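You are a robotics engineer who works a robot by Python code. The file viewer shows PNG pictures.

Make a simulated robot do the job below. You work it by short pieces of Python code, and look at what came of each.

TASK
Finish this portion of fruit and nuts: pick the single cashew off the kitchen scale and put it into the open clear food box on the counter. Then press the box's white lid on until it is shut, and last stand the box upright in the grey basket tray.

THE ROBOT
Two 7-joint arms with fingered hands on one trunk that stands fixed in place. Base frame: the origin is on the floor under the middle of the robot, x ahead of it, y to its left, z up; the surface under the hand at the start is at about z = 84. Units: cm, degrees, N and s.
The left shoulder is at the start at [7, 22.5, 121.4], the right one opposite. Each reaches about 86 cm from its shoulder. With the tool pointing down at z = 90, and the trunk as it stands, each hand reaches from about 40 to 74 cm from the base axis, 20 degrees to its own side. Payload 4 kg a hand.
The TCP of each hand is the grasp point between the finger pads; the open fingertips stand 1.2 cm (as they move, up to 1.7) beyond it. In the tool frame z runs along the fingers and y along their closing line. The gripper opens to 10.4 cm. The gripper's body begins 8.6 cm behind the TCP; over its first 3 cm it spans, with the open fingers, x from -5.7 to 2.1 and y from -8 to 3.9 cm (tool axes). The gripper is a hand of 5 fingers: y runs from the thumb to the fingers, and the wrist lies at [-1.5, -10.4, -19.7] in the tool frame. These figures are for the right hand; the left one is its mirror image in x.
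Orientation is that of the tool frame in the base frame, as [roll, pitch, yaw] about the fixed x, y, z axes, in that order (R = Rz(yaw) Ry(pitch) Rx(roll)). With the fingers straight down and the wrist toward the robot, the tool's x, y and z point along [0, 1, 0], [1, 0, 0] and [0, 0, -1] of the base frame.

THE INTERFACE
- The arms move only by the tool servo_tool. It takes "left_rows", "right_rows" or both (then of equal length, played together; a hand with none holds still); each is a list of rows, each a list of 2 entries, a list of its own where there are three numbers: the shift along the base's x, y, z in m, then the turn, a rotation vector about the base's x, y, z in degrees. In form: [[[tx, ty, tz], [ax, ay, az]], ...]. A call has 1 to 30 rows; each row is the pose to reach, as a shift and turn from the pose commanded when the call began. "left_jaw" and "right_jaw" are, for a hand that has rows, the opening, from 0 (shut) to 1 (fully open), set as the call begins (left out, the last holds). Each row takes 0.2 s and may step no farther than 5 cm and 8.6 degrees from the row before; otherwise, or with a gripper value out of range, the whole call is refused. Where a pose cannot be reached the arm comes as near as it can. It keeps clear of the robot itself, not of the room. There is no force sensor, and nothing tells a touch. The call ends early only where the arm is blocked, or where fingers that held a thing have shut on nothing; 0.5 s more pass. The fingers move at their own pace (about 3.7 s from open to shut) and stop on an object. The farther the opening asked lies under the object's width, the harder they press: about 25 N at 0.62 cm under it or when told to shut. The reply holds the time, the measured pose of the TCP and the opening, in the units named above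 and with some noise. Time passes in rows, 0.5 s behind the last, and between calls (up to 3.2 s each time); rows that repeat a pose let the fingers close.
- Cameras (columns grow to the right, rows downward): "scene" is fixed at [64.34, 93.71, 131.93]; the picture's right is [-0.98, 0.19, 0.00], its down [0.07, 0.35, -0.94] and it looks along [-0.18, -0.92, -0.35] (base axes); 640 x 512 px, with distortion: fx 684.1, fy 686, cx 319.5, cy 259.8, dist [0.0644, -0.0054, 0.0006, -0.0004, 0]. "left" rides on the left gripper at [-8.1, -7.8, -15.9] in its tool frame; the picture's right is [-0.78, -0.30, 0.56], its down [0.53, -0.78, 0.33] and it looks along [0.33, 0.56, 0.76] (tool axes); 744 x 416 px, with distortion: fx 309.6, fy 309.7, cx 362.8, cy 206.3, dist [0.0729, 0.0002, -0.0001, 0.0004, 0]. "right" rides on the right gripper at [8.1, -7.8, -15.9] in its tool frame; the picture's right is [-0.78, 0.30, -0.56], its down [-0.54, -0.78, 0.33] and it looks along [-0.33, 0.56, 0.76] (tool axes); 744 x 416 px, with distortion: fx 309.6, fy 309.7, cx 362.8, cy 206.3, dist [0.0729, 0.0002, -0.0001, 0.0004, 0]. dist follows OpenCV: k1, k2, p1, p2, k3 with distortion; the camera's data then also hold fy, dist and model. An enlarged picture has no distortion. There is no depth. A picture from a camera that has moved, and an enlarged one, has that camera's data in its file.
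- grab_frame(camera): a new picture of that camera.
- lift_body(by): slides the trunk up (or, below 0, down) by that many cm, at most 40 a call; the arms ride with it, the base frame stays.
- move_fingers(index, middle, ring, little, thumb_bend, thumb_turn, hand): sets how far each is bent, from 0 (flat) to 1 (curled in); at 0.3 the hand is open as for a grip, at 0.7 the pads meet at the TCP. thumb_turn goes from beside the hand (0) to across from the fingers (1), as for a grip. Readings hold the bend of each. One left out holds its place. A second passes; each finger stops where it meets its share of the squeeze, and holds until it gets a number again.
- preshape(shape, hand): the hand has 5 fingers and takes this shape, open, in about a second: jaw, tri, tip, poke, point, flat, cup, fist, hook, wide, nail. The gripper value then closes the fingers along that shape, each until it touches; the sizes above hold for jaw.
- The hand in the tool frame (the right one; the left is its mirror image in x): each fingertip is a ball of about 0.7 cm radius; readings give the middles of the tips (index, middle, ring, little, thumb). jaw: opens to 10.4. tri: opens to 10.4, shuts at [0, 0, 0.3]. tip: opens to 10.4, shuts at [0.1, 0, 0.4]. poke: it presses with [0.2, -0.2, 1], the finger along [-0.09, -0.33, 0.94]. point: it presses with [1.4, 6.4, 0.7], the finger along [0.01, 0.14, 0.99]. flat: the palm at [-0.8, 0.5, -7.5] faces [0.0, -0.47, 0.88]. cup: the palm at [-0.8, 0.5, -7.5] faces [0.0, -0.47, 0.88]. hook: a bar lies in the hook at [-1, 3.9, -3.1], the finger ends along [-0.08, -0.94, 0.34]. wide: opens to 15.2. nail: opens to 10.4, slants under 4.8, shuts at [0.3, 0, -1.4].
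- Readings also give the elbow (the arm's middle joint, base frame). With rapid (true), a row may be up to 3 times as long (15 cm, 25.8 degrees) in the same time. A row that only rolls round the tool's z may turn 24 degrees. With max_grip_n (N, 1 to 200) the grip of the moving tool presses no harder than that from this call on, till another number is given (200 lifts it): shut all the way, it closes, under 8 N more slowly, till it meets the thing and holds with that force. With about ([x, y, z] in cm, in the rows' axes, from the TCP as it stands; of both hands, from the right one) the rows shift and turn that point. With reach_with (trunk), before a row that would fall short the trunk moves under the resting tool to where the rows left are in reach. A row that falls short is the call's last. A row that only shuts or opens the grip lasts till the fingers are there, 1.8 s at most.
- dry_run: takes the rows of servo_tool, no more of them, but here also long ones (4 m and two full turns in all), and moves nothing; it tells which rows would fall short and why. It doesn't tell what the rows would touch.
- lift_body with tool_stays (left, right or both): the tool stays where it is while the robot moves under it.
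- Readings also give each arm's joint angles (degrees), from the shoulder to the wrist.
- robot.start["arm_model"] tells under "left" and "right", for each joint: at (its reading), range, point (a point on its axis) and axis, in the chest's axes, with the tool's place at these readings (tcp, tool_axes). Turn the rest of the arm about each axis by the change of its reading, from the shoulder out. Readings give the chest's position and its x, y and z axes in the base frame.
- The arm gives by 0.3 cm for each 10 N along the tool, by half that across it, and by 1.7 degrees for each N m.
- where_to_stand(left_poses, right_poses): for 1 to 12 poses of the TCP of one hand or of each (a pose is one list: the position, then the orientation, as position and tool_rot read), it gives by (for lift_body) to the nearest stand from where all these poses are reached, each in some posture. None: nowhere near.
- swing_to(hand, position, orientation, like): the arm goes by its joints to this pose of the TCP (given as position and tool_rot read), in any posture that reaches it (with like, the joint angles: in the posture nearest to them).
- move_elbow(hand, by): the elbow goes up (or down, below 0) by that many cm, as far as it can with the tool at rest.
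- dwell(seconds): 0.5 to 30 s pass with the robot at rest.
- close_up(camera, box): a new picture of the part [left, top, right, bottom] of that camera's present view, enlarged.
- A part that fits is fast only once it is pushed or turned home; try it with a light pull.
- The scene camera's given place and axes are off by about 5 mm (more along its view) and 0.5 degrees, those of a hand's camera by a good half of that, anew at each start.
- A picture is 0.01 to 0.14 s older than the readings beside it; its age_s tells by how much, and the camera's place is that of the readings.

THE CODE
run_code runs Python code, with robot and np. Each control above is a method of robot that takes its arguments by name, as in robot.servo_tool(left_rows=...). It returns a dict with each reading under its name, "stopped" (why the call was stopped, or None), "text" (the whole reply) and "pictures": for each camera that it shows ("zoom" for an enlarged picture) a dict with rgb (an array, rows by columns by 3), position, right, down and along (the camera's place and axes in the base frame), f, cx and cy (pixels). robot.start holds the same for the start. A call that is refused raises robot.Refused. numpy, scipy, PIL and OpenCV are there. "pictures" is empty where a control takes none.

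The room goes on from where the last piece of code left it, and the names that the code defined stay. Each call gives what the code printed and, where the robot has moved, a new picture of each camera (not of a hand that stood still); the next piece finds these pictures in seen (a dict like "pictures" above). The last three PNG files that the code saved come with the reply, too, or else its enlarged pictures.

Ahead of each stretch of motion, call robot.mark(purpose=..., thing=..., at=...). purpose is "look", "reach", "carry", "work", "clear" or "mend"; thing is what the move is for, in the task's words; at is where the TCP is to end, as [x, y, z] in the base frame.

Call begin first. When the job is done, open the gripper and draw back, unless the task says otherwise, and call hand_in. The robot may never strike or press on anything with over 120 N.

Request:
begin()

```text
The code runs in /workdir/runs/start0.
t: 0.0
left_position: [47.34, 38.69, 120.25]
left_tool_rot: [-180.0, 0.0, 90.0]
left_finger_gap: 10.37
left_shape: jaw
left_bend: [0.3, 0.3, 0.3, 0.3, 0.3, 0.97]
left_fingertips: [[-0.6, 5.77, 0.29], [1.12, 5.97, 0.44], [2.74, 6.06, -0.02], [4.26, 5.68, -1.89], [0.15, -5.91, 0.17]]
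left_joint angles: [61.8, 64.5, -15.1, 111.6, 72.0, -108.9, 27.4]
left_elbow: [21.04, 52.12, 115.89]
right_position: [60.94, -5.34, 114.85]
right_tool_rot: [180.0, -0.1, 90.0]
right_finger_gap: 10.37
right_shape: jaw
right_bend: [0.3, 0.3, 0.3, 0.3, 0.3, 0.97]
right_fingertips: [[0.63, 5.82, 0.24], [-1.16, 5.93, 0.39], [-2.85, 5.95, 0.02], [-4.3, 5.64, -1.86], [-0.01, -5.92, 0.23]]
right_joint angles: [81.1, 16.3, -53.4, 90.4, 44.7, -105.0, 53.1]
right_elbow: [38.89, -30.36, 117.61]
trunk travel left (down, up): [-70.9, 23.1]
chest position: [0.01, 0.04, 121.42]
chest axes: [[1.0, -0.0002, -0.0002], [0.0002, 1.0, -0.0002], [0.0002, 0.0002, 1.0]]
at 0 s; pictures: scene, right, left
```

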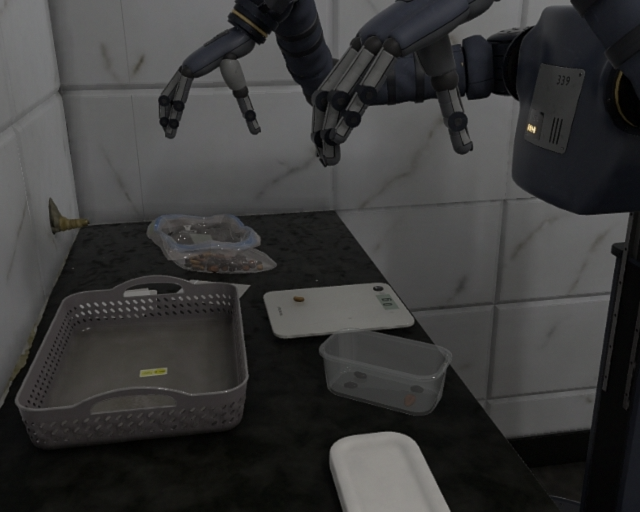

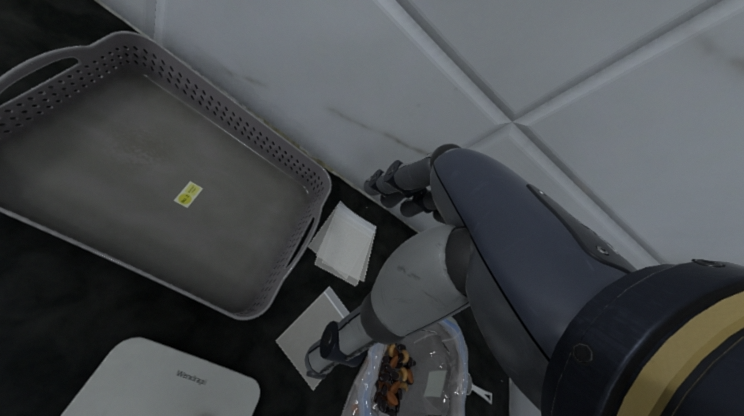

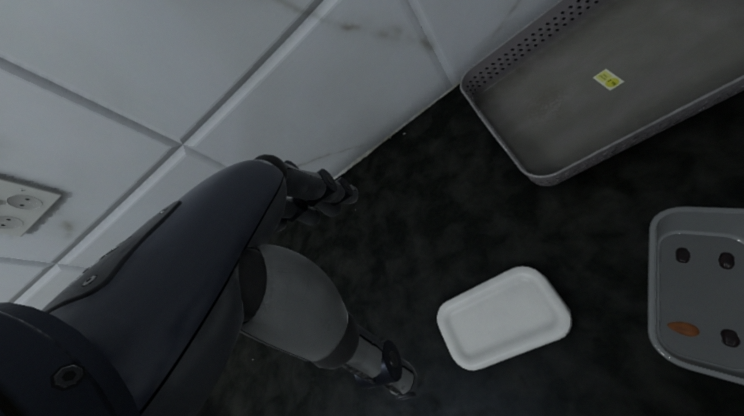

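```python
import json
from PIL import Image
print(robot.start.keys())
for k,v in robot.start['pictures'].items():
    print(k,{a:(b if a!='rgb' else b.shape) for a,b in v.items()})
print(json.dumps(robot.start['arm_model'],default=str))
S0=robot.start['pictures']
Z={}
for nm,box in [('scale',[250,260,430,350]),('box',[305,315,465,430]),('lid',[315,420,465,512])]:
    r=robot.close_up(camera='scene',box=box)
    Z[nm]=r['pictures']['zoom']
    print(nm,{a:(b if a!='rgb' else b.shape) for a,b in Z[nm].items()})
```

```text
dict_keys(['stopped', 'text', 't', 'left_position', 'left_tool_rot', 'left_finger_gap', 'left_shape', 'left_bend', 'left_fingertips', 'left_joint angles', 'left_elbow', 'right_position', 'right_tool_rot', 'right_finger_gap', 'right_shape', 'right_bend', 'right_fingertips', 'right_joint angles', 'right_elbow', 'trunk travel left (down, up)', 'chest position', 'chest axes', 'pictures', 'arm_model'])
scene {'position': array([ 64.34,  93.71, 131.93]), 'right': array([-0.9822,  0.1879,  0.    ]), 'down': array([ 0.0664,  0.3469, -0.9355]), 'along': array([-0.1758, -0.9189, -0.3532]), 'f': 684.1, 'cx': 319.5, 'cy': 259.8, 'fy': 686.0, 'dist': array([ 0.0644, -0.0054,  0.0006, -0.0004,  0.    ]), 'model': 'radial', 'age_s': 0.033, 'rgb': (512, 640, 3)}
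right {'position': array([ 52.91,   2.8 , 130.61]), 'right': array([ 0.2962, -0.7765,  0.5561]), 'down': array([-0.7775, -0.5343, -0.3318]), 'along': array([ 0.5548, -0.3341, -0.762 ]), 'f': 309.6, 'cx': 362.8, 'cy': 206.3, 'fy': 309.7, 'dist': array([ 0.0729,  0.0002, -0.0001,  0.0004,  0.    ]), 'model': 'radial', 'age_s': 0.039, 'rgb': (416, 744, 3)}
left {'position': array([ 39.57,  30.7 , 136.15]), 'right': array([-0.2955, -0.7765, -0.5565]), 'down': array([-0.7768,  0.5344, -0.3331]), 'along': array([ 0.5561,  0.3338, -0.7611]), 'f': 309.6, 'cx': 362.8, 'cy': 206.3, 'fy': 309.7, 'dist': array([ 0.0729,  0.0002, -0.0001,  0.0004,  0.    ]), 'model': 'radial', 'age_s': 0.019, 'rgb': (416, 744, 3)}
{"left": {"at": [61.85, 64.46, -15.06, 111.55, 71.96, -108.85, 27.42], "range": [[-66.0, 170.0], [-23.0, 147.0], [-147.0, 147.0], [2.0, 144.0], [-164.0, 164.0], [-115.0, 115.0], [-172.0, 172.0]], "point": [[6.98, 15.48, 0.01], [6.98, 22.48, 0.01], [10.74, 31.41, -2.0], [20.85, 52.03, -5.21], [26.76, 49.31, 2.53], [36.8, 40.12, 18.63], [40.12, 40.12, 14.24]], "axis": [[0.0, -1.0, -0.0002], [0.4717, -0.0001, 0.8818], [-0.3802, -0.9023, 0.2032], [0.6457, -0.4162, -0.6402], [-0.4762, 0.4358, -0.7637], [-0.3676, -0.8877, -0.2773], [-0.6021, -0.0001, 0.7984]], "slides": [false, false, false, false, false, false, false], "tcp": [47.26, 38.62, -1.09], "tool_axes": [[-0.0002, 1.0, 0.0], [1.0, 0.0002, 0.0003], [0.0003, 0.0, -1.0]]}, "right": {"at": [81.11, 16.27, -53.38, 90.42, 44.66, -105.0, 53.1], "range": [[-66.0, 170.0], [-23.0, 147.0], [-147.0, 147.0], [2.0, 144.0], [-164.0, 164.0], [-115.0, 115.0], [-172.0, 172.0]], "point": [[6.98, -15.52, 0.01], [6.98, -22.52, 0.0], [16.37, -25.29, -1.46], [38.9, -30.22, -3.78], [43.85, -23.11, 1.45], [50.33, -6.82, 13.17], [53.64, -6.82, 8.77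]], "axis": [[0.0, -1.0, -0.0002], [-0.1543, 0.0001, -0.988], [0.9485, -0.2801, -0.1482], [-0.0412, -0.5727, 0.8187], [0.3072, 0.7724, 0.5558], [0.639, -0.6003, 0.481], [0.6017, 0.0004, -0.7987]], "slides": [false, false, false, false, false, false, false], "tcp": [60.77, -5.32, -6.56], "tool_axes": [[-0.0004, 1.0, 0.0002], [1.0, 0.0004, -0.0002], [-0.0002, 0.0002, -1.0]]}}
scale {'position': array([ 64.34,  93.71, 131.93]), 'right': array([-0.9822,  0.1879,  0.    ]), 'down': array([ 0.0664,  0.3469, -0.9355]), 'along': array([-0.1758, -0.9189, -0.3532]), 'f': 2435.0, 'cx': 247.0, 'cy': 95.7, 'age_s': 0.033, 'rgb': (512, 640, 3)}
box {'position': array([ 64.34,  93.71, 131.93]), 'right': array([-0.9822,  0.1879,  0.    ]), 'down': array([ 0.0664,  0.3469, -0.9355]), 'along': array([-0.1758, -0.9189, -0.3532]), 'f': 2745.0, 'cx': 58.1, 'cy': -193.1, 'age_s': 0.033, 'rgb': (512, 640, 3)}
lid {'position': array([ 64.34,  93.71, 131.93]), 'right': array([-0.9822,  0.1879,  0.    ]), 'down': array([ 0.0664,  0.3469, -0.9355]), 'along': array([-0.1758, -0.9189, -0.3532]), 'f': 2937.3, 'cx': 19.0, 'cy': -599.9, 'age_s': 0.033, 'rgb': (512, 640, 3)}
at 0 s; pictures: 002_zoom.png, 003_zoom.png, 004_zoom.png
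```

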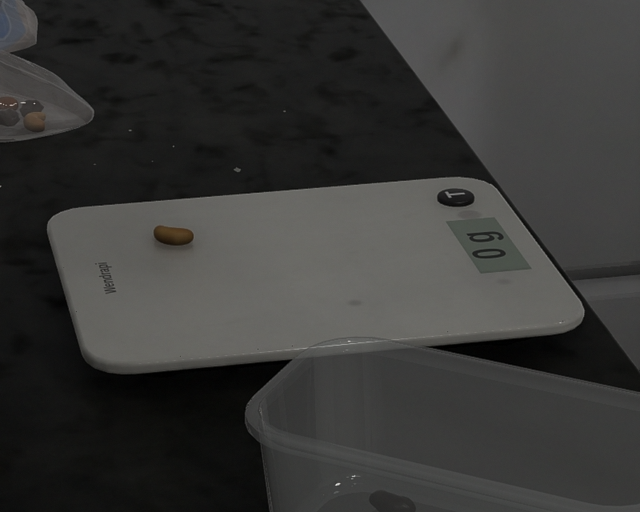

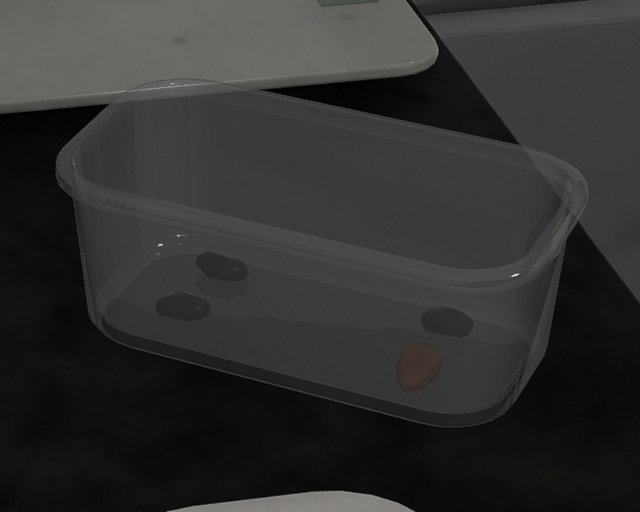

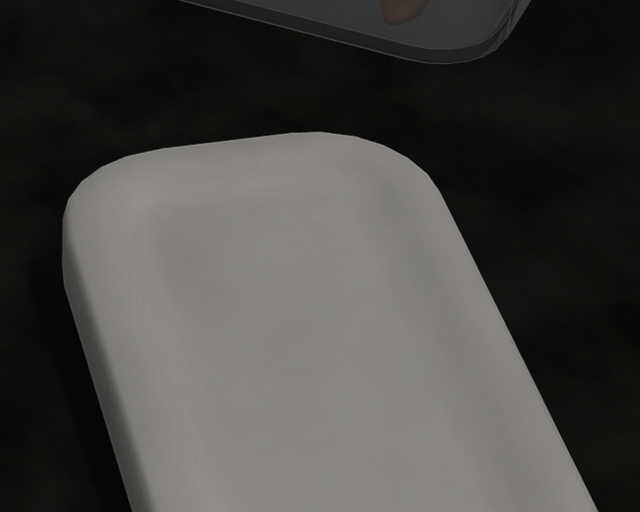

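```python
import cv2
for nm,cam,box in [('Llid','left',[420,250,590,385]),('Lbox','left',[600,190,744,400]),('Rscale','right',[50,316,280,416])]:
    r=robot.close_up(camera=cam,box=box)
    Z[nm]=r['pictures']['zoom']
    print(nm,{a:(b if a!='rgb' else b.shape) for a,b in Z[nm].items()})
def ray(p,u,v):
    if 'dist' in p and p.get('dist') is not None:
        K=np.array([[p['f'],0,p['cx']],[0,p.get('fy',p['f']),p['cy']],[0,0,1]])
        x,y=cv2.undistortPoints(np.array([[[u,v]]],float),K,np.array(p['dist']))[0,0]
    else:
        x=(u-p['cx'])/p['f'];y=(v-p['cy'])/p.get('fy',p['f'])
    d=x*np.array(p['right'])+y*np.array(p['down'])+np.array(p['along'])
    return np.array(p['position'],float),d/np.linalg.norm(d)
def onz(p,u,v,z):
    o,d=ray(p,u,v);return o+d*(z-o[2])/d[2]
def tri(*obs):
    A=np.zeros((3,3));b=np.zeros(3);R=[ray(*o) for o in obs]
    for o,d in R:
        M=np.eye(3)-np.outer(d,d);A+=M;b+=M@o
    X=np.linalg.solve(A,b)
    return X,[float(np.linalg.norm(np.cross(X-o,d))) for o,d in R]
def proj(p,X):
    X=np.atleast_2d(np.array(X,float))-p['position']
    z=X@p['along'];x=X@p['right']/z;y=X@p['down']/z
    if 'dist' in p and p.get('dist') is not None:
        k1,k2,p1,p2,k3=p['dist'];r2=x*x+y*y;s=1+k1*r2+k2*r2**2+k3*r2**3
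        x,y=x*s+2*p1*x*y+p2*(r2+2*x*x),y*s+p1*(r2+2*y*y)+2*p2*x*y
    return np.stack([p['cx']+p['f']*x,p['cy']+p.get('fy',p['f'])*y],1)
np.set_printoptions(precision=2,suppress=True)
print('label',tri((S0['scene'],153.5,372),(S0['right'],188,194.5),(S0['left'],608,79)))
```

```text
Llid {'position': array([ 39.57,  30.7 , 136.15]), 'right': array([-0.2955, -0.7765, -0.5565]), 'down': array([-0.7768,  0.5344, -0.3331]), 'along': array([ 0.5561,  0.3338, -0.7611]), 'f': 977.1, 'cx': -61.3, 'cy': -133.0, 'age_s': 0.019, 'rgb': (417, 744, 3)}
Lbox {'position': array([ 39.57,  30.7 , 136.15]), 'right': array([-0.2955, -0.7765, -0.5565]), 'down': array([-0.7768,  0.5344, -0.3331]), 'along': array([ 0.5561,  0.3338, -0.7611]), 'f': 652.7, 'cx': -26.2, 'cy': 32.9, 'age_s': 0.019, 'rgb': (417, 744, 3)}
Rscale {'position': array([ 52.91,   2.8 , 130.61]), 'right': array([ 0.2962, -0.7765,  0.5561]), 'down': array([-0.7775, -0.5343, -0.3318]), 'along': array([ 0.5548, -0.3341, -0.762 ]), 'f': 1086.9, 'cx': 1024.7, 'cy': -301.8, 'age_s': 0.039, 'rgb': (417, 744, 3)}
label (array([71.22,  7.89, 84.15]), [0.08449351322560375, 0.15055087730079134, 0.09856374272737699])
at 0 s; pictures: 005_zoom.png, 006_zoom.png, 007_zoom.png
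```

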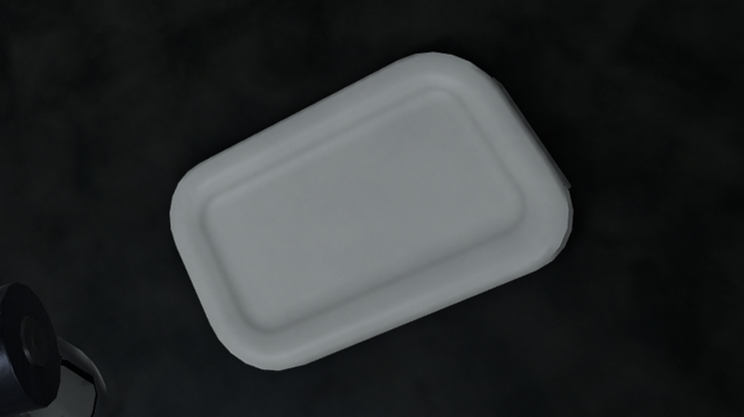

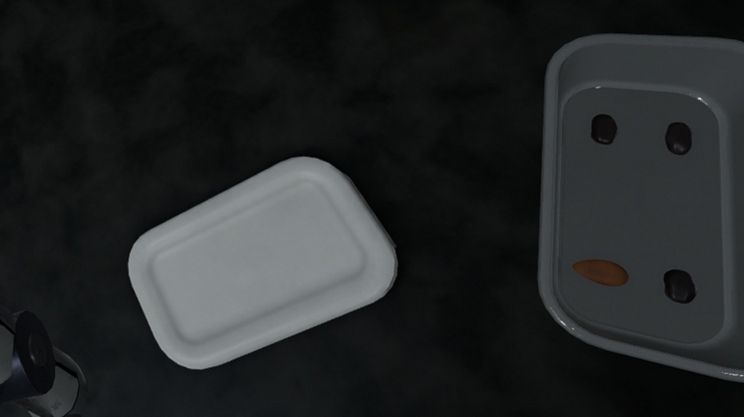

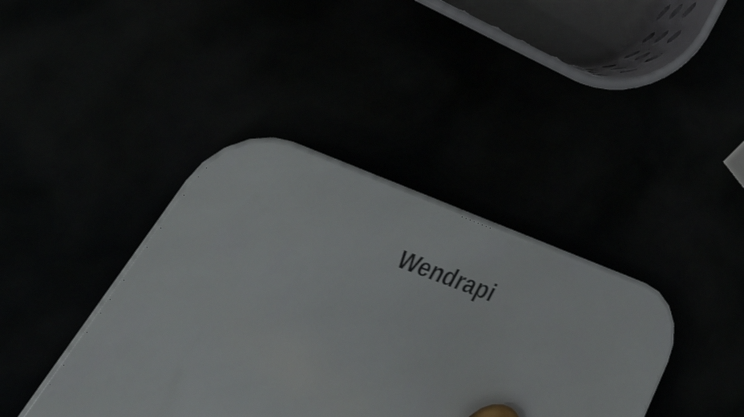

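```python
for nm,cam,box in [('cashew','scene',[265,280,325,328]),('Rcash','right',[150,356,250,416])]:
    r=robot.close_up(camera=cam,box=box)
    Z[nm]=r['pictures']['zoom']
    print(nm,{a:(b if a!='rgb' else b.shape) for a,b in Z[nm].items()})
print('Wendrapi',tri((Z['scale'],107,278),(Z['Rscale'],447,277)))
print('raisin1',tri((Z['box'],182,306),(Z['Lbox'],603,129)))
print('raisin2',tri((Z['box'],222,266),(Z['Lbox'],678,138)))
print('raisin3',tri((Z['box'],447,321),(Z['Lbox'],679,286)))
print('almond',tri((Z['box'],420,365),(Z['Lbox'],602,272)))
```

```text
cashew {'position': array([ 64.34,  93.71, 131.93]), 'right': array([-0.98,  0.19,  0.  ]), 'down': array([ 0.07,  0.35, -0.94]), 'along': array([-0.18, -0.92, -0.35]), 'f': 7301.5, 'cx': 581.2, 'cy': -214.4, 'age_s': 0.033, 'rgb': (512, 640, 3)}
Rcash {'position': array([ 52.91,   2.8 , 130.61]), 'right': array([ 0.3 , -0.78,  0.56]), 'down': array([-0.78, -0.53, -0.33]), 'along': array([ 0.55, -0.33, -0.76]), 'f': 2200.7, 'cx': 1480.8, 'cy': -1016.8, 'age_s': 0.039, 'rgb': (417, 744, 3)}
Wendrapi (array([52.1 , -4.63, 85.89]), [0.20521945039486655, 0.2052194503948501])
raisin1 (array([45.62, 17.91, 85.08]), [0.10724933598922297, 0.10724933598921857])
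raisin2 (array([43.71, 15.56, 85.02]), [0.08989804848991297, 0.08989804848991433])
raisin3 (array([37.46, 20.47, 85.13]), [0.09648850686023042, 0.09648850686022765])
almond (array([39.17, 22.85, 85.16]), [0.06384084966706839, 0.0638408496670604])
at 0 s; pictures: 008_zoom.png, 009_zoom.png
```

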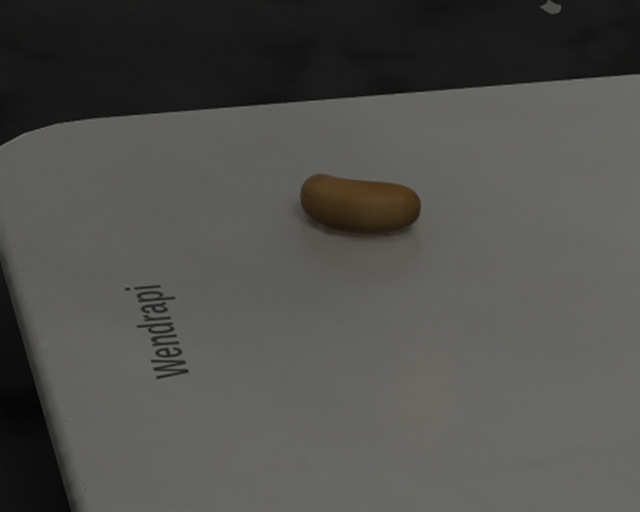

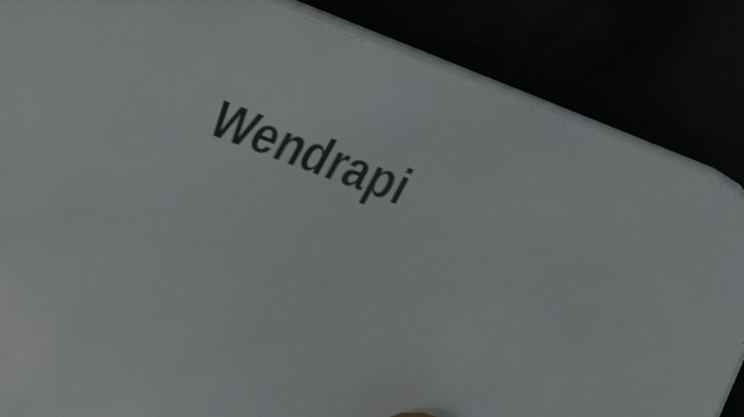

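```python
def ortho(p,z,xr,yr,s=30,gain=1.8,grid=1):
    # image: up=+x, left=+y
    xs=np.arange(xr[1],xr[0],-1/s);ys=np.arange(yr[1],yr[0],-1/s)
    X,Y=np.meshgrid(xs,ys,indexing='ij')
    uv=proj(p,np.stack([X.ravel(),Y.ravel(),np.full(X.size,z)],1)).astype(np.float32)
    im=cv2.remap(np.ascontiguousarray(p['rgb']),uv[:,0].reshape(X.shape),uv[:,1].reshape(X.shape),cv2.INTER_LINEAR)
    im=np.clip(im.astype(float)*gain,0,255).astype(np.uint8)
    if grid:
        ov=im.copy()
        for x in np.arange(np.ceil(xr[0]/grid)*grid,xr[1],grid):
            r=int(round((xr[1]-x)*s));cv2.line(ov,(0,r),(im.shape[1],r),(0,255,255),1)
        for y in np.arange(np.ceil(yr[0]/grid)*grid,yr[1],grid):
            c=int(round((yr[1]-y)*s));cv2.line(ov,(c,0),(c,im.shape[0]),(0,255,255),1)
        im=cv2.addWeighted(ov,.18,im,.82,0)
        for x in np.arange(np.ceil(xr[0]/grid)*grid,xr[1],grid):
            r=int(round((xr[1]-x)*s));cv2.putText(im,'%g'%x,(2,r-1),0,.35,(255,255,0),1)
        for y in np.arange(np.ceil(yr[0]/grid)*grid,yr[1],grid):
            c=int(round((yr[1]-y)*s));cv2.putText(im,'%g'%y,(c+1,10),0,.35,(255,255,0),1)
    return im
def save(im,n): Image.fromarray(im).save(n)
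print('i dot',tri((Z['cashew'],127,289),(Z['Rcash'],410,171)))
print('W top',tri((Z['cashew'],157,378),(Z['Rcash'],226,102)))
for z in (86.3,):
    print(onz(Z['cashew'],361,204,z),onz(Z['cashew'],301,198,z),onz(Z['cashew'],421,207,z))
save(np.hstack([ortho(S0['scene'],84,(25,95),(-50,60),6,grid=5),ortho(S0['left'],84,(25,95),(-10,60),6,grid=5),ortho(S0['right'],84,(25,95),(-50,30),6,grid=5)]),'a.png')
save(np.hstack([ortho(Z['box'],90.5,(30,54),(8,32),25,gain=2.5),ortho(Z['Lbox'],90.5,(30,54),(8,32),25,gain=2.5)]),'b.png')
save(np.hstack([ortho(Z['lid'],85,(36,56),(28,52),25,gain=1.5),ortho(Z['Llid'],85,(36,56),(28,52),25,gain=1.5)]),'c.png')
```

```text
i dot (array([52.39, -6.2 , 85.92]), [0.1871658004342791, 0.18716580043428577])
W top (array([52.38, -3.01, 85.91]), [0.19698976113454825, 0.1969897611345462])
[48.37 -7.77 86.3 ] [49.24 -8.16 86.3 ] [47.48 -7.48 86.3 ]
at 0 s; pictures: a.png, b.png, c.png
```

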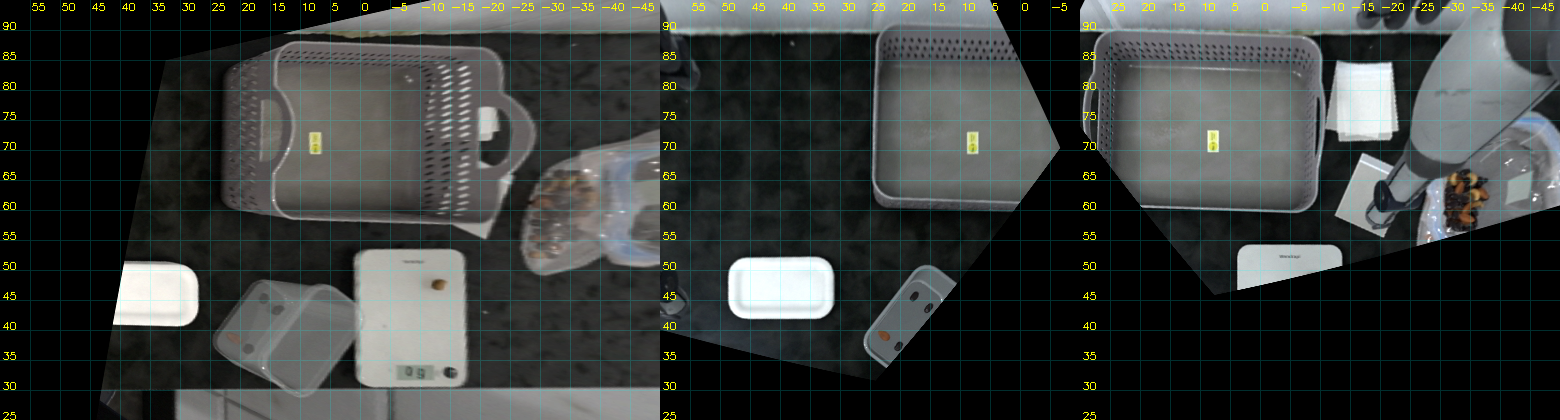

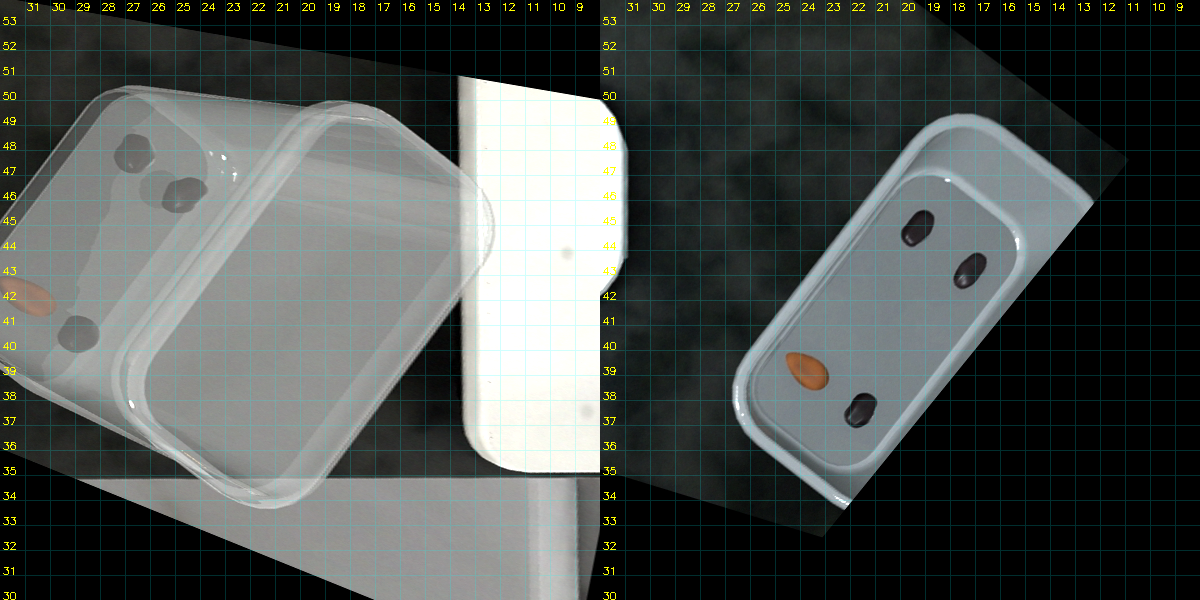

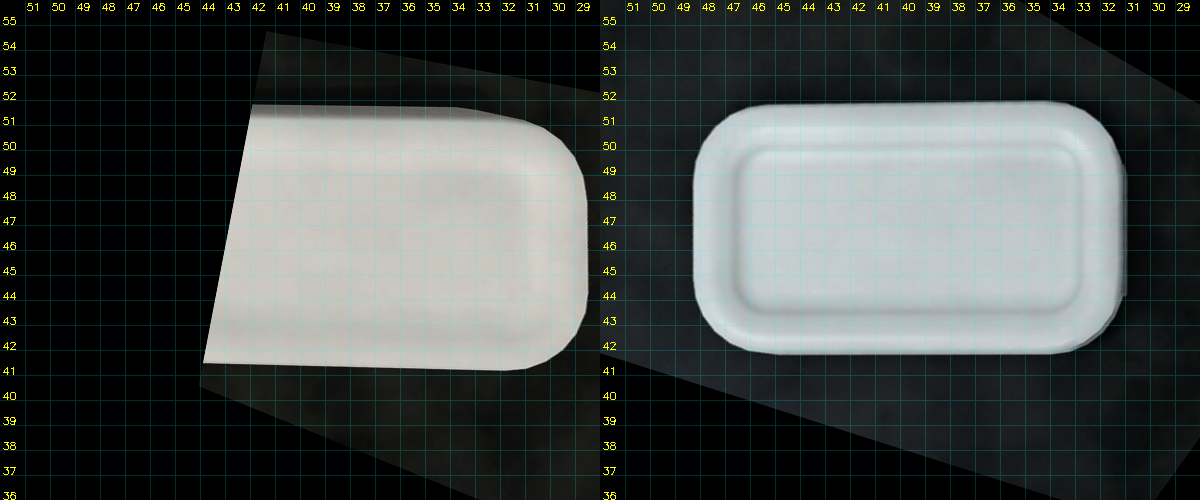

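```python
def zoom(cam,box,nm=None):
    r=robot.close_up(camera=cam,box=box);p=r['pictures']['zoom']
    if nm: Z[nm]=p
    return p
def gam(im,g=0.55): return (255*(im/255.)**g).astype(np.uint8)
a=zoom('scene',[315,420,415,512],'lidedge');b=zoom('scene',[310,320,390,400],'boxL');c=zoom('scene',[380,335,465,420],'boxR')
save(gam(a['rgb'],.45),'a.png');save(np.hstack([gam(b['rgb']),gam(c['rgb'])]),'b.png')
d=zoom('left',[500,255,600,345],'Llid2');save(gam(d['rgb'],.6),'c.png')
```

```text
at 0 s; pictures: a.png, b.png, c.png
```

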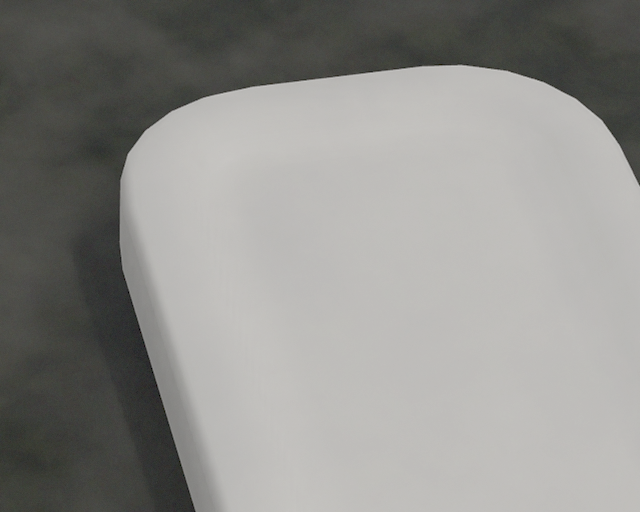

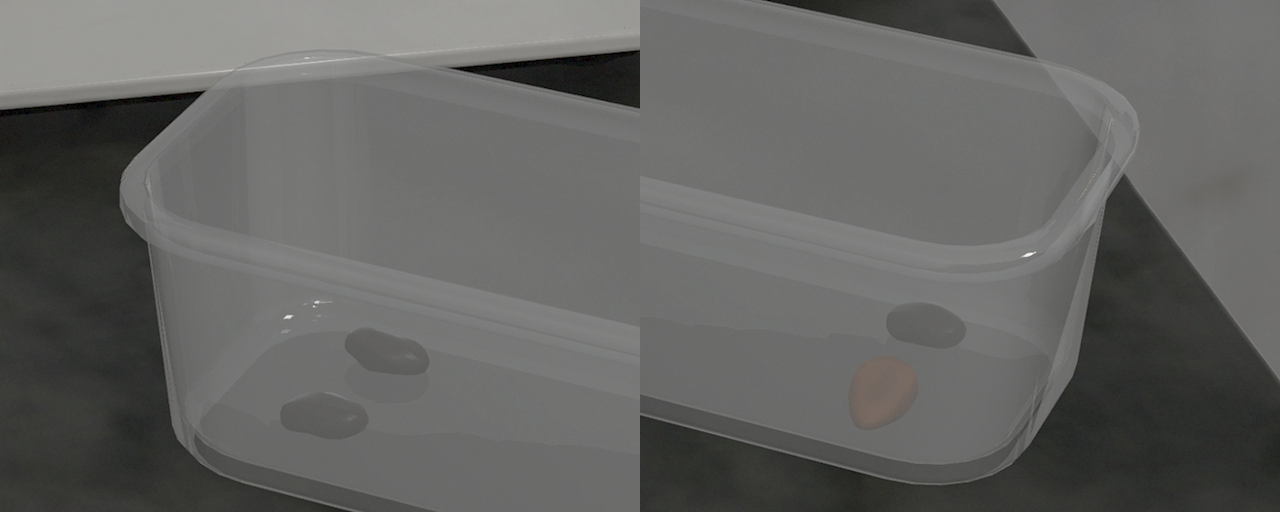

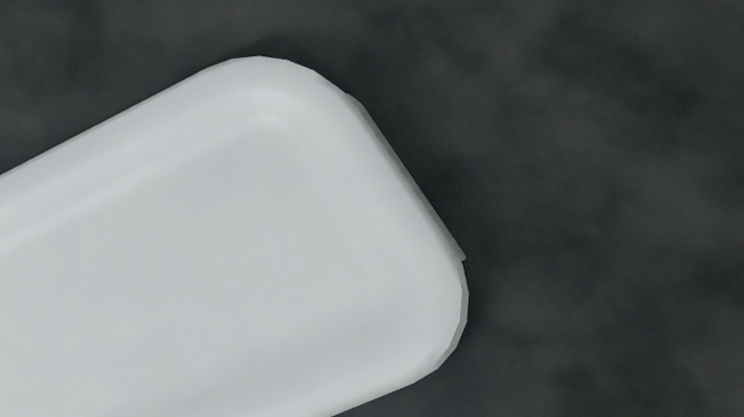

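```python
from scipy.spatial.transform import Rotation as Rot, Slerp
from scipy.interpolate import PchipInterpolator, CubicSpline
def Rrpy(r): return Rot.from_euler('xyz',r,degrees=True)
def Rdown(a): return Rrpy([180,0,90+a])   # tool y heads a degrees from base x
CMD={h:[np.array(robot.start[h+'_position'],float),Rdown(0)] for h in ('left','right')}
LAST=robot.start
def rel(h,poses):
    p0,R0=CMD[h]
    return [[[float(x) for x in (np.array(p)-p0)/100],[float(x) for x in (R*R0.inv()).as_rotvec(degrees=True)]] for p,R in poses]
def dry(h,poses):
    r=robot.dry_run(**{h+'_rows':rel(h,poses)});print(r['text']);return r
dry('right',[([48.4,-7.8,95],Rdown(69)),([48.4,-7.8,87.5],Rdown(69)),([48.4,-7.8,97],Rdown(69)),([41.5,19.5,97],Rdown(69)),([41.5,19.5,88],Rdown(69))])
dry('right',[([48.4,-7.8,95],Rdown(69)),([41.5,19.5,97],Rdown(142)),([41.5,19.5,88],Rdown(142))])
dry('left',[([46.8,39.5,95],Rdown(0)),([46.8,39.5,86],Rdown(0)),([46.8,39.5,96],Rdown(0)),([41.5,19.5,96],Rdown(52)),([41.5,19.5,88],Rdown(52)),([41.5,19.5,100],Rdown(52)),([71,10,100],Rdown(0)),([71,10,88],Rdown(0))])
```

```text
every row is in reach
right fingertips at the last pose, as now bent (base frame): [[42.9, 25.2, 87.6], [44.5, 24.7, 87.5], [46.1, 24.0, 87.9], [47.4, 23.3, 89.8], [39.2, 14.0, 87.7]]
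every row is in reach
right fingertips at the last pose, as now bent (base frame): [[36.4, 22.6, 87.6], [37.4, 24.0, 87.5], [38.4, 25.4, 87.9], [39.5, 26.4, 89.8], [46.0, 15.9, 87.7]]
every row is in reach
left fingertips at the last pose, as now bent (base frame): [[76.7, 9.4, 87.7], [76.8, 11.1, 87.6], [76.9, 12.8, 88.0], [76.6, 14.3, 89.9], [65.0, 10.0, 87.8]]
at 0 s; pictures: scene
```

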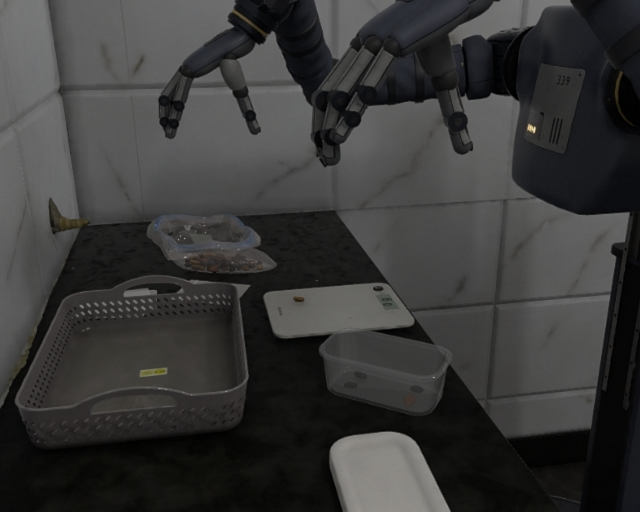

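```python
a=zoom('scene',[123,348,183,396],'lab_s');b=zoom('right',[138,166,238,222],'lab_r');c=zoom('left',[558,51,658,107],'lab_l')
zoom('left',[660,235,744,355],'Lrais');zoom('scene',[330,360,430,415],'Srais');zoom('scene',[355,275,415,323],'Sdisp')
save(a['rgb'],'a.png');save(b['rgb'],'b.png');save(c['rgb'],'c.png')
```

```text
at 0 s; pictures: a.png, b.png, c.png
```

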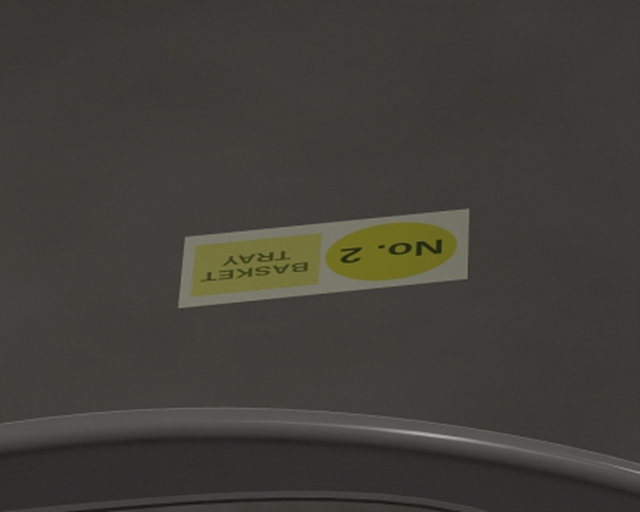

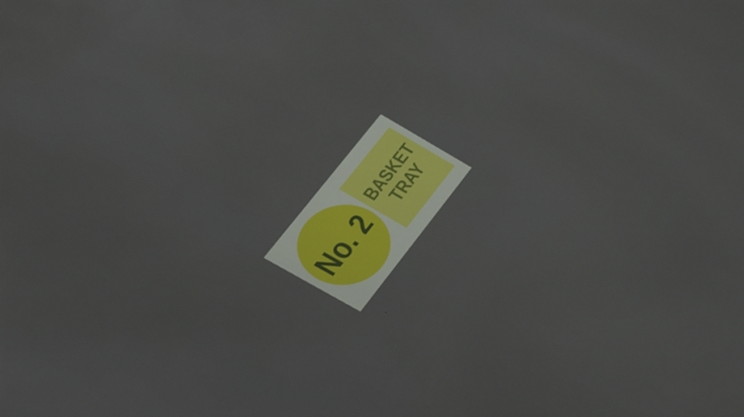

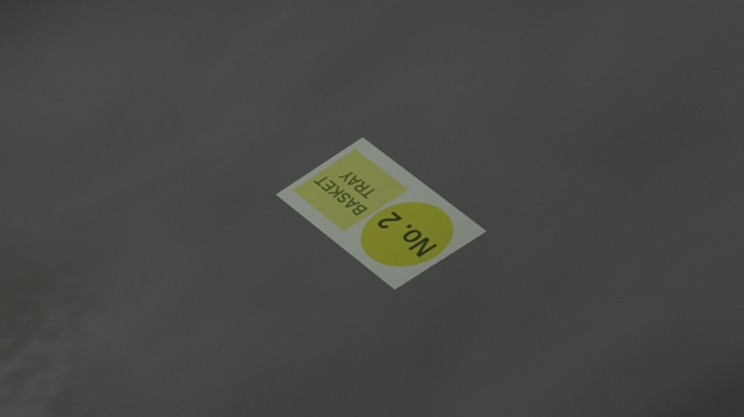

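```python
def path(h,wps,vmax=3.5,wmax=7.0,n=None,start=None):
    """smooth rows through waypoints [(pos,Rot)], eased at both ends"""
    P=[start or CMD[h]]+[(np.array(p,float),R) for p,R in wps]
    R0=P[0][1]
    X=np.array([np.r_[p,(R*R0.inv()).as_rotvec(degrees=True)] for p,R in P])
    d=[max(np.linalg.norm(b[:3]-a[:3])/vmax,np.linalg.norm(b[3:]-a[3:])/wmax,1e-3) for a,b in zip(X,X[1:])]
    s=np.r_[0,np.cumsum(d)];f=PchipInterpolator(s,X,axis=0)
    if n is None: n=max(2,int(np.ceil(s[-1]+1.5)))
    w=np.ones(n)
    if n>=5: w[[0,-1]]=.4;w[[1,-2]]=.8
    elif n>=3: w[[0,-1]]=.6
    u=np.cumsum(w)/w.sum()*s[-1]
    return [(x[:3],Rot.from_rotvec(x[3:],degrees=True)*R0) for x in f(u)]
def show(r,hs=('left','right')):
    print('t',r.get('t'),'stopped:',r['stopped'])
    for h in hs:
        print(h,r[h+'_position'],r[h+'_tool_rot'],'gap',r[h+'_finger_gap'],'cmd',CMD[h][0],CMD[h][1].as_euler('xyz',degrees=True))
        print('  tips',r[h+'_fingertips'],'bend',r[h+'_bend']);print('  q',r[h+'_joint angles'],'elbow',r[h+'_elbow'])
def play(left=None,right=None,**kw):
    global LAST
    a={}
    if left: a['left_rows']=rel('left',left)
    if right: a['right_rows']=rel('right',right)
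    r=robot.servo_tool(**a,**kw);LAST=r
    hs=[]
    for h,P in (('left',left),('right',right)):
        if P:
            hs.append(h)
            CMD[h]=[np.array(P[-1][0],float),P[-1][1]] if not r['stopped'] else [np.array(r[h+'_position'],float),Rrpy(r[h+'_tool_rot'])]
    show(r,hs)
    if r['stopped']: print(r['text'])
    return r
def tips(h,r=None):
    r=r or LAST
    return Rrpy(r[h+'_tool_rot']).apply(np.array(r[h+'_fingertips']))+np.array(r[h+'_position'])
robot.mark(purpose='reach',thing='cashew',at=[48.2,-7.7,87.9])
r=robot.preshape(shape='nail',hand='right');show(r,['right'])
r=play(right=path('right',[([48.2,-7.7,93],Rdown(69))]),right_jaw=0.2)
print(r['text']);print(tips('right'))
```

```text
t 0.9 stopped: None
right [60.94, -5.34, 114.86] [180.0, -0.1, 90.0] gap 10.34 cmd [ 60.94  -5.34 114.85] [180.   0.  90.]
  tips [[0.0, 5.83, 0.31], [-0.89, -0.37, -4.23], [-2.46, -0.72, -5.0], [-3.63, -0.9, -5.61], [-0.01, -5.92, 0.23]] bend [0.31, 0.9, 0.92, 0.92, 0.3, 0.97]
  q [81.1, 16.3, -53.4, 90.4, 44.6, -105.0, 53.1] elbow [38.89, -30.36, 117.61]
t 3.8 stopped: None
right [47.91, -7.59, 92.92] [-179.8, 0.0, 159.3] gap 2.11 cmd [48.2 -7.7 93. ] [180.   0. 159.]
  tips [[0.3, 1.84, -1.38], [-0.88, -0.4, -4.59], [-2.52, -0.7, -5.54], [-3.68, -0.74, -6.21], [0.12, -1.8, -1.5]] bend [0.72, 0.93, 0.95, 0.96, 0.5, 1.0]
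  q [49.3, 39.4, -54.2, 110.4, 70.7, -69.9, -12.1] elbow [27.94, -42.21, 104.88]
t: 3.8
left_position: [47.36, 38.7, 120.24]
left_tool_rot: [-180.0, 0.0, 90.0]
left_finger_gap: 10.37
left_shape: jaw
left_bend: [0.3, 0.3, 0.3, 0.3, 0.3, 0.97]
left_fingertips: [[-0.6, 5.77, 0.29], [1.12, 5.97, 0.44], [2.74, 6.06, -0.02], [4.26, 5.68, -1.89], [0.15, -5.91, 0.17]]
left_joint angles: [61.8, 64.4, -15.1, 111.5, 71.9, -108.8, 27.4]
left_elbow: [21.05, 51.74, 116.19]
right_position: [47.91, -7.59, 92.92]
right_tool_rot: [-179.8, 0.0, 159.3]
right_finger_gap: 2.11
right_shape: nail
right_bend: [0.72, 0.93, 0.95, 0.96, 0.5, 1.0]
right_fingertips: [[0.3, 1.84, -1.38], [-0.88, -0.4, -4.59], [-2.52, -0.7, -5.54], [-3.68, -0.74, -6.21], [0.12, -1.8, -1.5]]
right_joint angles: [49.3, 39.4, -54.2, 110.4, 70.7, -69.9, -12.1]
right_elbow: [27.94, -42.21, 104.88]
right joints allow a turn about the tool's z of: [90.0, -170.0]
trunk travel left (down, up): [-70.9, 23.1]
chest position: [0.01, 0.03, 121.42]
chest axes: [[1.0, 0.0, -0.0001], [0.0, 1.0, -0.0001], [0.0001, 0.0001, 1.0]]
[[48.28 -5.76 94.29]
 [48.6  -8.26 97.51]
 [50.03 -9.12 98.46]
 [51.1  -9.56 99.13]
 [47.16 -9.23 94.43]]
at 4 s; pictures: scene, right
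```

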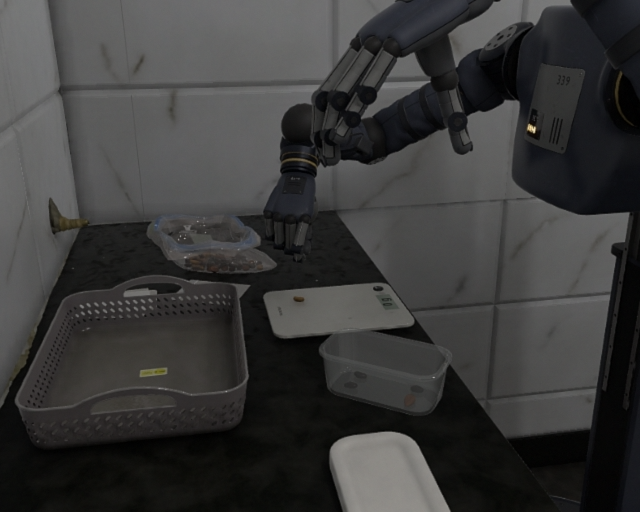

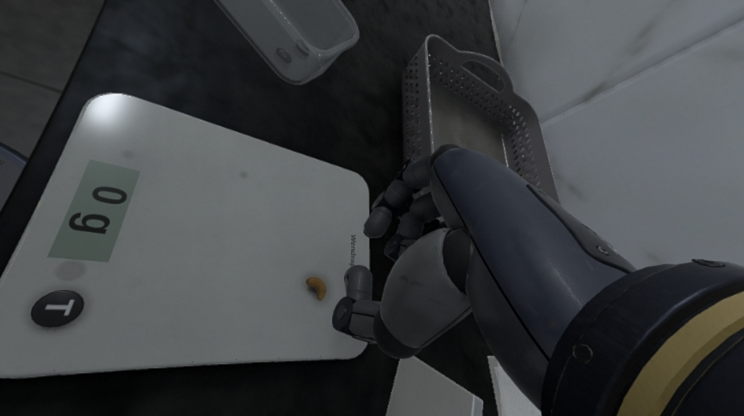

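```python
a=zoom('right',[270,200,420,320],'R2cash');save(gam(a['rgb'],.7),'a.png')
S1=dict(seen)
b=zoom('right',[20,150,160,335],'R2disp')
c=zoom('scene',[250,225,350,315],'S2hand')
save(np.hstack([ortho(a,86.3,(44,54),(-12,-2),60,gain=1.8),ortho(Z['cashew'],86.3,(44,54),(-12,-2),60,gain=1.8)]),'b.png')
save(gam(c['rgb'],.6),'c.png')
print({k:v for k,v in a.items() if k!='rgb'})
```

```text
{'position': array([ 37.37, -12.02, 108.72]), 'right': array([0.83, 0.  , 0.56]), 'down': array([ 0.22, -0.92, -0.33]), 'along': array([ 0.51,  0.4 , -0.76]), 'f': 1085.8, 'cx': 433.6, 'cy': 21.9, 'age_s': 0.02}
at 4 s; pictures: a.png, b.png, c.png
```

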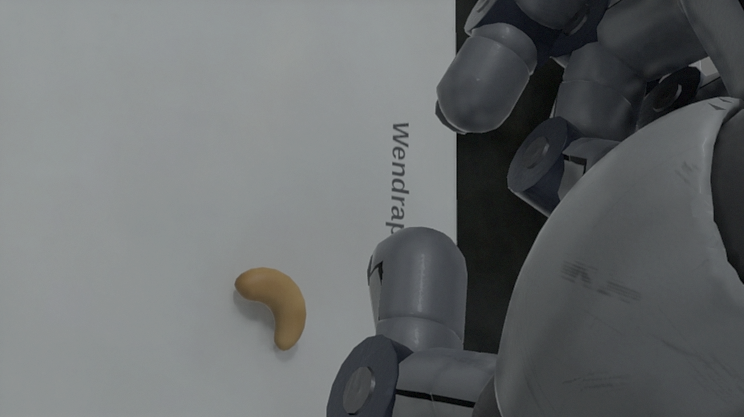

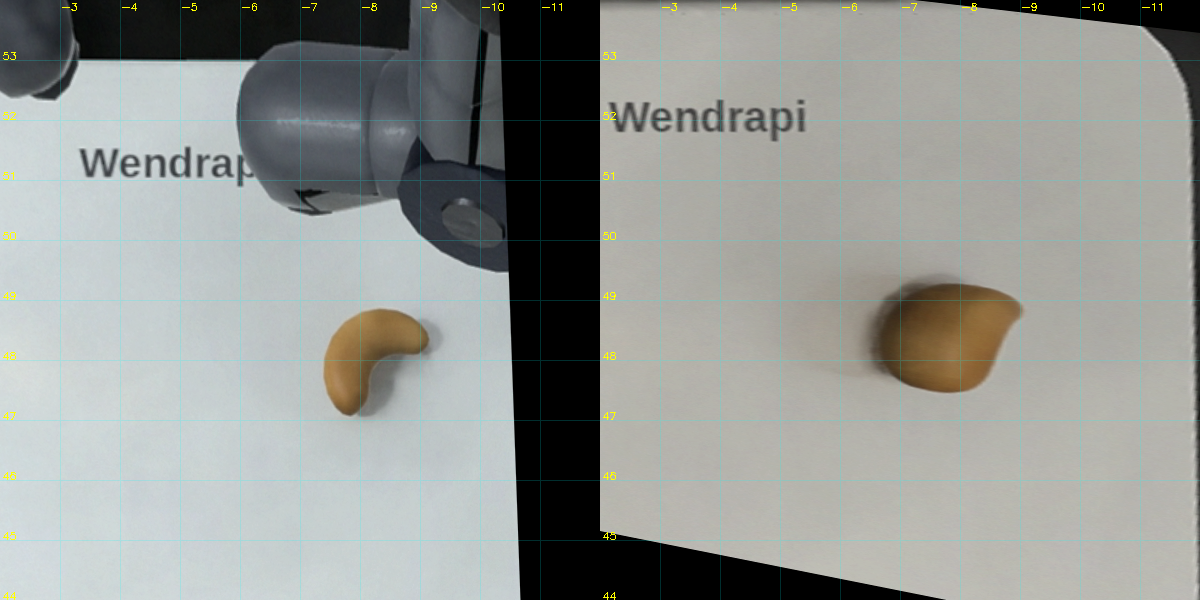

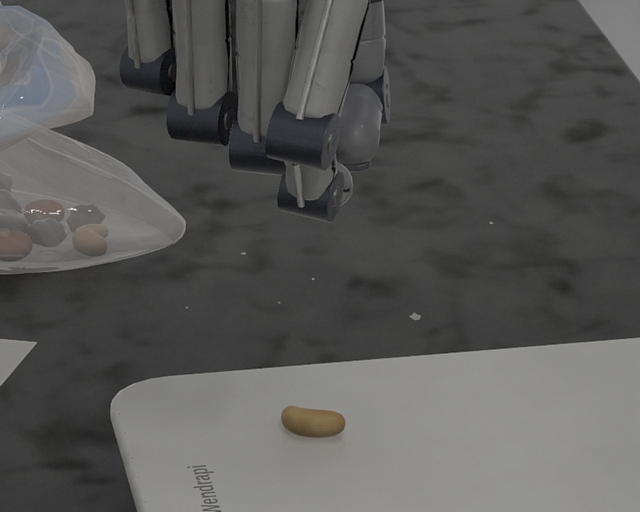

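```python
save(gam(Z['R2disp']['rgb'],.7),'a.png');save(gam(Z['Sdisp']['rgb'],.7),'b.png')
c=zoom('right',[210,0,380,95],'R2box');save(gam(c['rgb'],.6),'c.png')
```

```text
at 4 s; pictures: a.png, b.png, c.png
```

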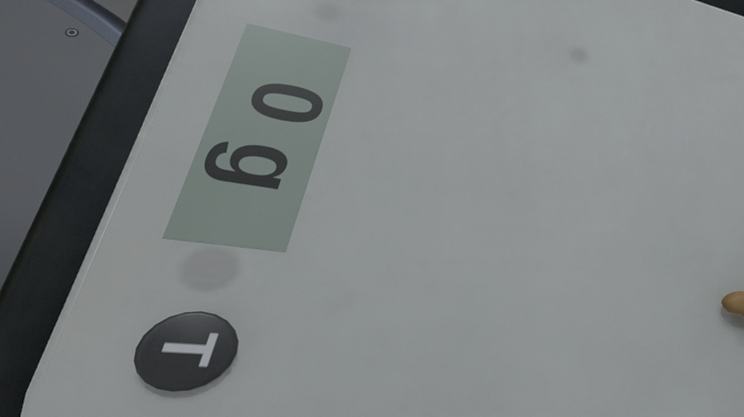

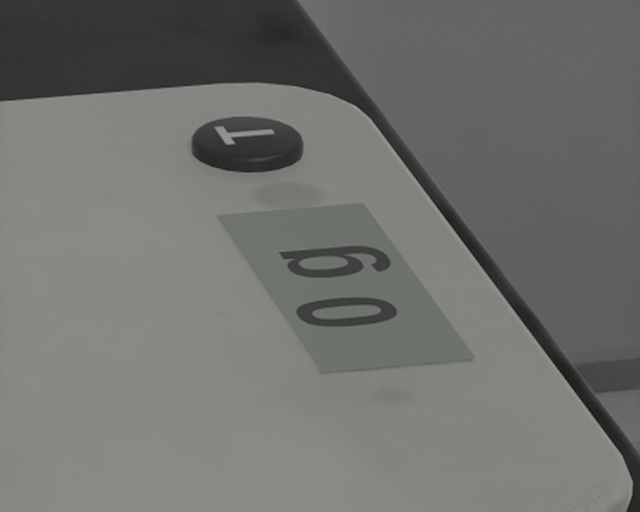

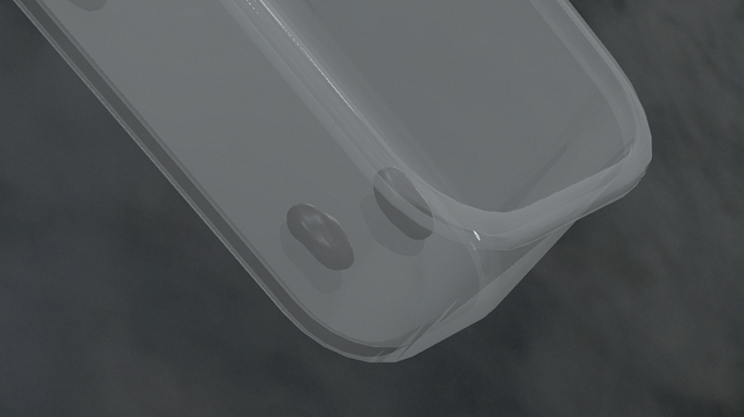

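```python
from scipy.optimize import least_squares
# view id -> camera
VIEW={}
def tag(names,cam,vid):
    for n in names: Z[n]['cam']=cam;Z[n]['vid']=vid
Z['S0s']=S0['scene'];Z['S0l']=S0['left'];Z['S0r']=S0['right'];Z['S1r']=S1['right']
tag(['scale','box','lid','cashew','lidedge','boxL','boxR','lab_s','Srais','Sdisp','S2hand','S0s'],'scene','s')
tag(['Llid','Lbox','Llid2','lab_l','Lrais','S0l'],'left','l0')
tag(['Rscale','Rcash','lab_r','S0r'],'right','r0');tag(['R2cash','R2disp','R2box','S1r'],'right','r1')
OBS={
 'lab1':[('lab_s',178.5,308),('lab_r',380.5,114.5),('lab_l',276,195)],
 'lab2':[('lab_s',185.5,237),('lab_r',471,168),('lab_l',362,137)],
 'lab3':[('lab_s',469,208.5),('lab_r',360.5,311),('lab_l',486,231.5)],
 'lab4':[('lab_s',467.5,278.5),('lab_r',264,258),('lab_l',395,289)],
 'sW':[('cashew',157,379),('Rcash',222.5,100.5),('R2cash',408.5,122.5)],
 'si':[('cashew',127,289),('Rcash',410,171)],
 'sd1':[('Sdisp',217,215),('R2disp',286,251.5)],
 'sd2':[('Sdisp',363,203),('R2disp',162.5,238)],
 'sd3':[('Sdisp',474,358),('R2disp',247.5,24)],
 'sd4':[('Sdisp',321,372.5),('R2disp',351,47.5)],
 'r1':[('box',182,306),('Lbox',603,129),('R2box',403,203)],
 'r2':[('box',222,266),('Lbox',678,138),('R2box',320,237)],
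 'r3':[('box',447,321),('Lbox',679,286)],
}
COR={}
def corr(p,C=None):
    C=COR if C is None else C
    q=dict(p);M=np.stack([p['right'],p['down'],p['along']],1);o=np.array(p['position'],float)
    for k in (p['cam'],p.get('vid')):
        if k in C:
            e=C[k];o=o+M@e[:3];M=M@Rot.from_rotvec(e[3:],degrees=True).as_matrix()
    q.update(position=o,right=M[:,0],down=M[:,1],along=M[:,2]);return q
def bundle(verbose=True):
    global COR,PTS
    names=list(OBS);vids=sorted({Z[o[0]]['vid'] for n in names for o in OBS[n]}-{'s'})
    keys=['scene','left','right']+vids
    sig={'scene':[.4,.4,.7,.4,.4,.4],'left':[.22]*3+[.25]*3,'right':[.22]*3+[.25]*3}
    X0=np.concatenate([np.zeros(6*len(keys))]+[tri(*[(Z[a],u,v) for a,u,v in OBS[n]])[0] for n in names])
    def un(x): return {k:x[6*i:6*i+6] for i,k in enumerate(keys)},dict(zip(names,x[6*len(keys):].reshape(-1,3)))
    def res(x,det=False):
        C,P=un(x);out=[];cc={}
        for n in names:
            for a,u,v in OBS[n]:
                if a not in cc: cc[a]=corr(Z[a],C)
                p=cc[a];e=(proj(p,P[n])[0]-[u,v])/p['f']*((P[n]-p['position'])@p['along'])
                if det: print(n,a,e)
                out+=list(e/(0.05 if n[0]=='r' else 0.025))
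        for k in keys: out+=list(C[k]/np.array(sig.get(k,[.04]*3+[.06]*3)))
        for pre in ('s','lab'):
            zs=np.array([P[n][2] for n in names if n.startswith(pre)]);out+=list((zs-zs.mean())/.03)
        return np.array(out)
    s=least_squares(res,X0);COR,PTS=un(s.x)
    print('cost',s.cost,len(s.fun))
    if verbose:
        for k in COR: print(k,COR[k])
        for n in PTS: print(n,PTS[n])
bundle()
save(np.hstack([ortho(corr(Z['R2cash']),PTS['sW'][2]+.38,(45,52),(-11,-5),90,gain=1.8),ortho(corr(Z['cashew']),PTS['sW'][2]+.38,(45,52),(-11,-5),90,gain=1.8)]),'b.png')
im=gam(Z['R2cash']['rgb'],.7).copy()
for q,col in ((Z['R2cash'],(255,0,0)),(corr(Z['R2cash']),(0,255,0))):
    for T in tips('right')[[0,4]]:
        u,v=proj(q,T)[0];cv2.circle(im,(int(u),int(v)),int(.7*q['f']/((T-q['position'])@q['along'])),col,1)
save(im,'a.png')
```

```text
cost 4.300751888391792 112
scene [ 0.09  0.26 -0.48 -0.08 -0.04  0.41]
left [ 0.12 -0.11  0.1   0.01  0.04 -0.03]
right [ 0.09  0.19 -0.24 -0.07  0.03  0.01]
l0 [ 0. -0.  0.  0.  0. -0.]
r0 [-0.    0.   -0.01 -0.01 -0.01  0.01]
r1 [ 0.    0.    0.    0.    0.01 -0.01]
lab1 [73.19  8.66 83.72]
lab2 [73.2   6.8  83.72]
lab3 [69.57  6.79 83.72]
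lab4 [69.57  8.64 83.72]
sW [52.26 -3.19 85.36]
si [52.26 -6.48 85.36]
sd1 [35.39 -7.82 85.37]
sd2 [32.98 -7.83 85.36]
sd3 [33.01 -1.82 85.38]
sd4 [35.41 -1.79 85.37]
r1 [45.71 17.62 84.35]
r2 [43.78 15.25 84.3 ]
r3 [37.45 20.2  84.32]
at 4 s; pictures: b.png, a.png
```

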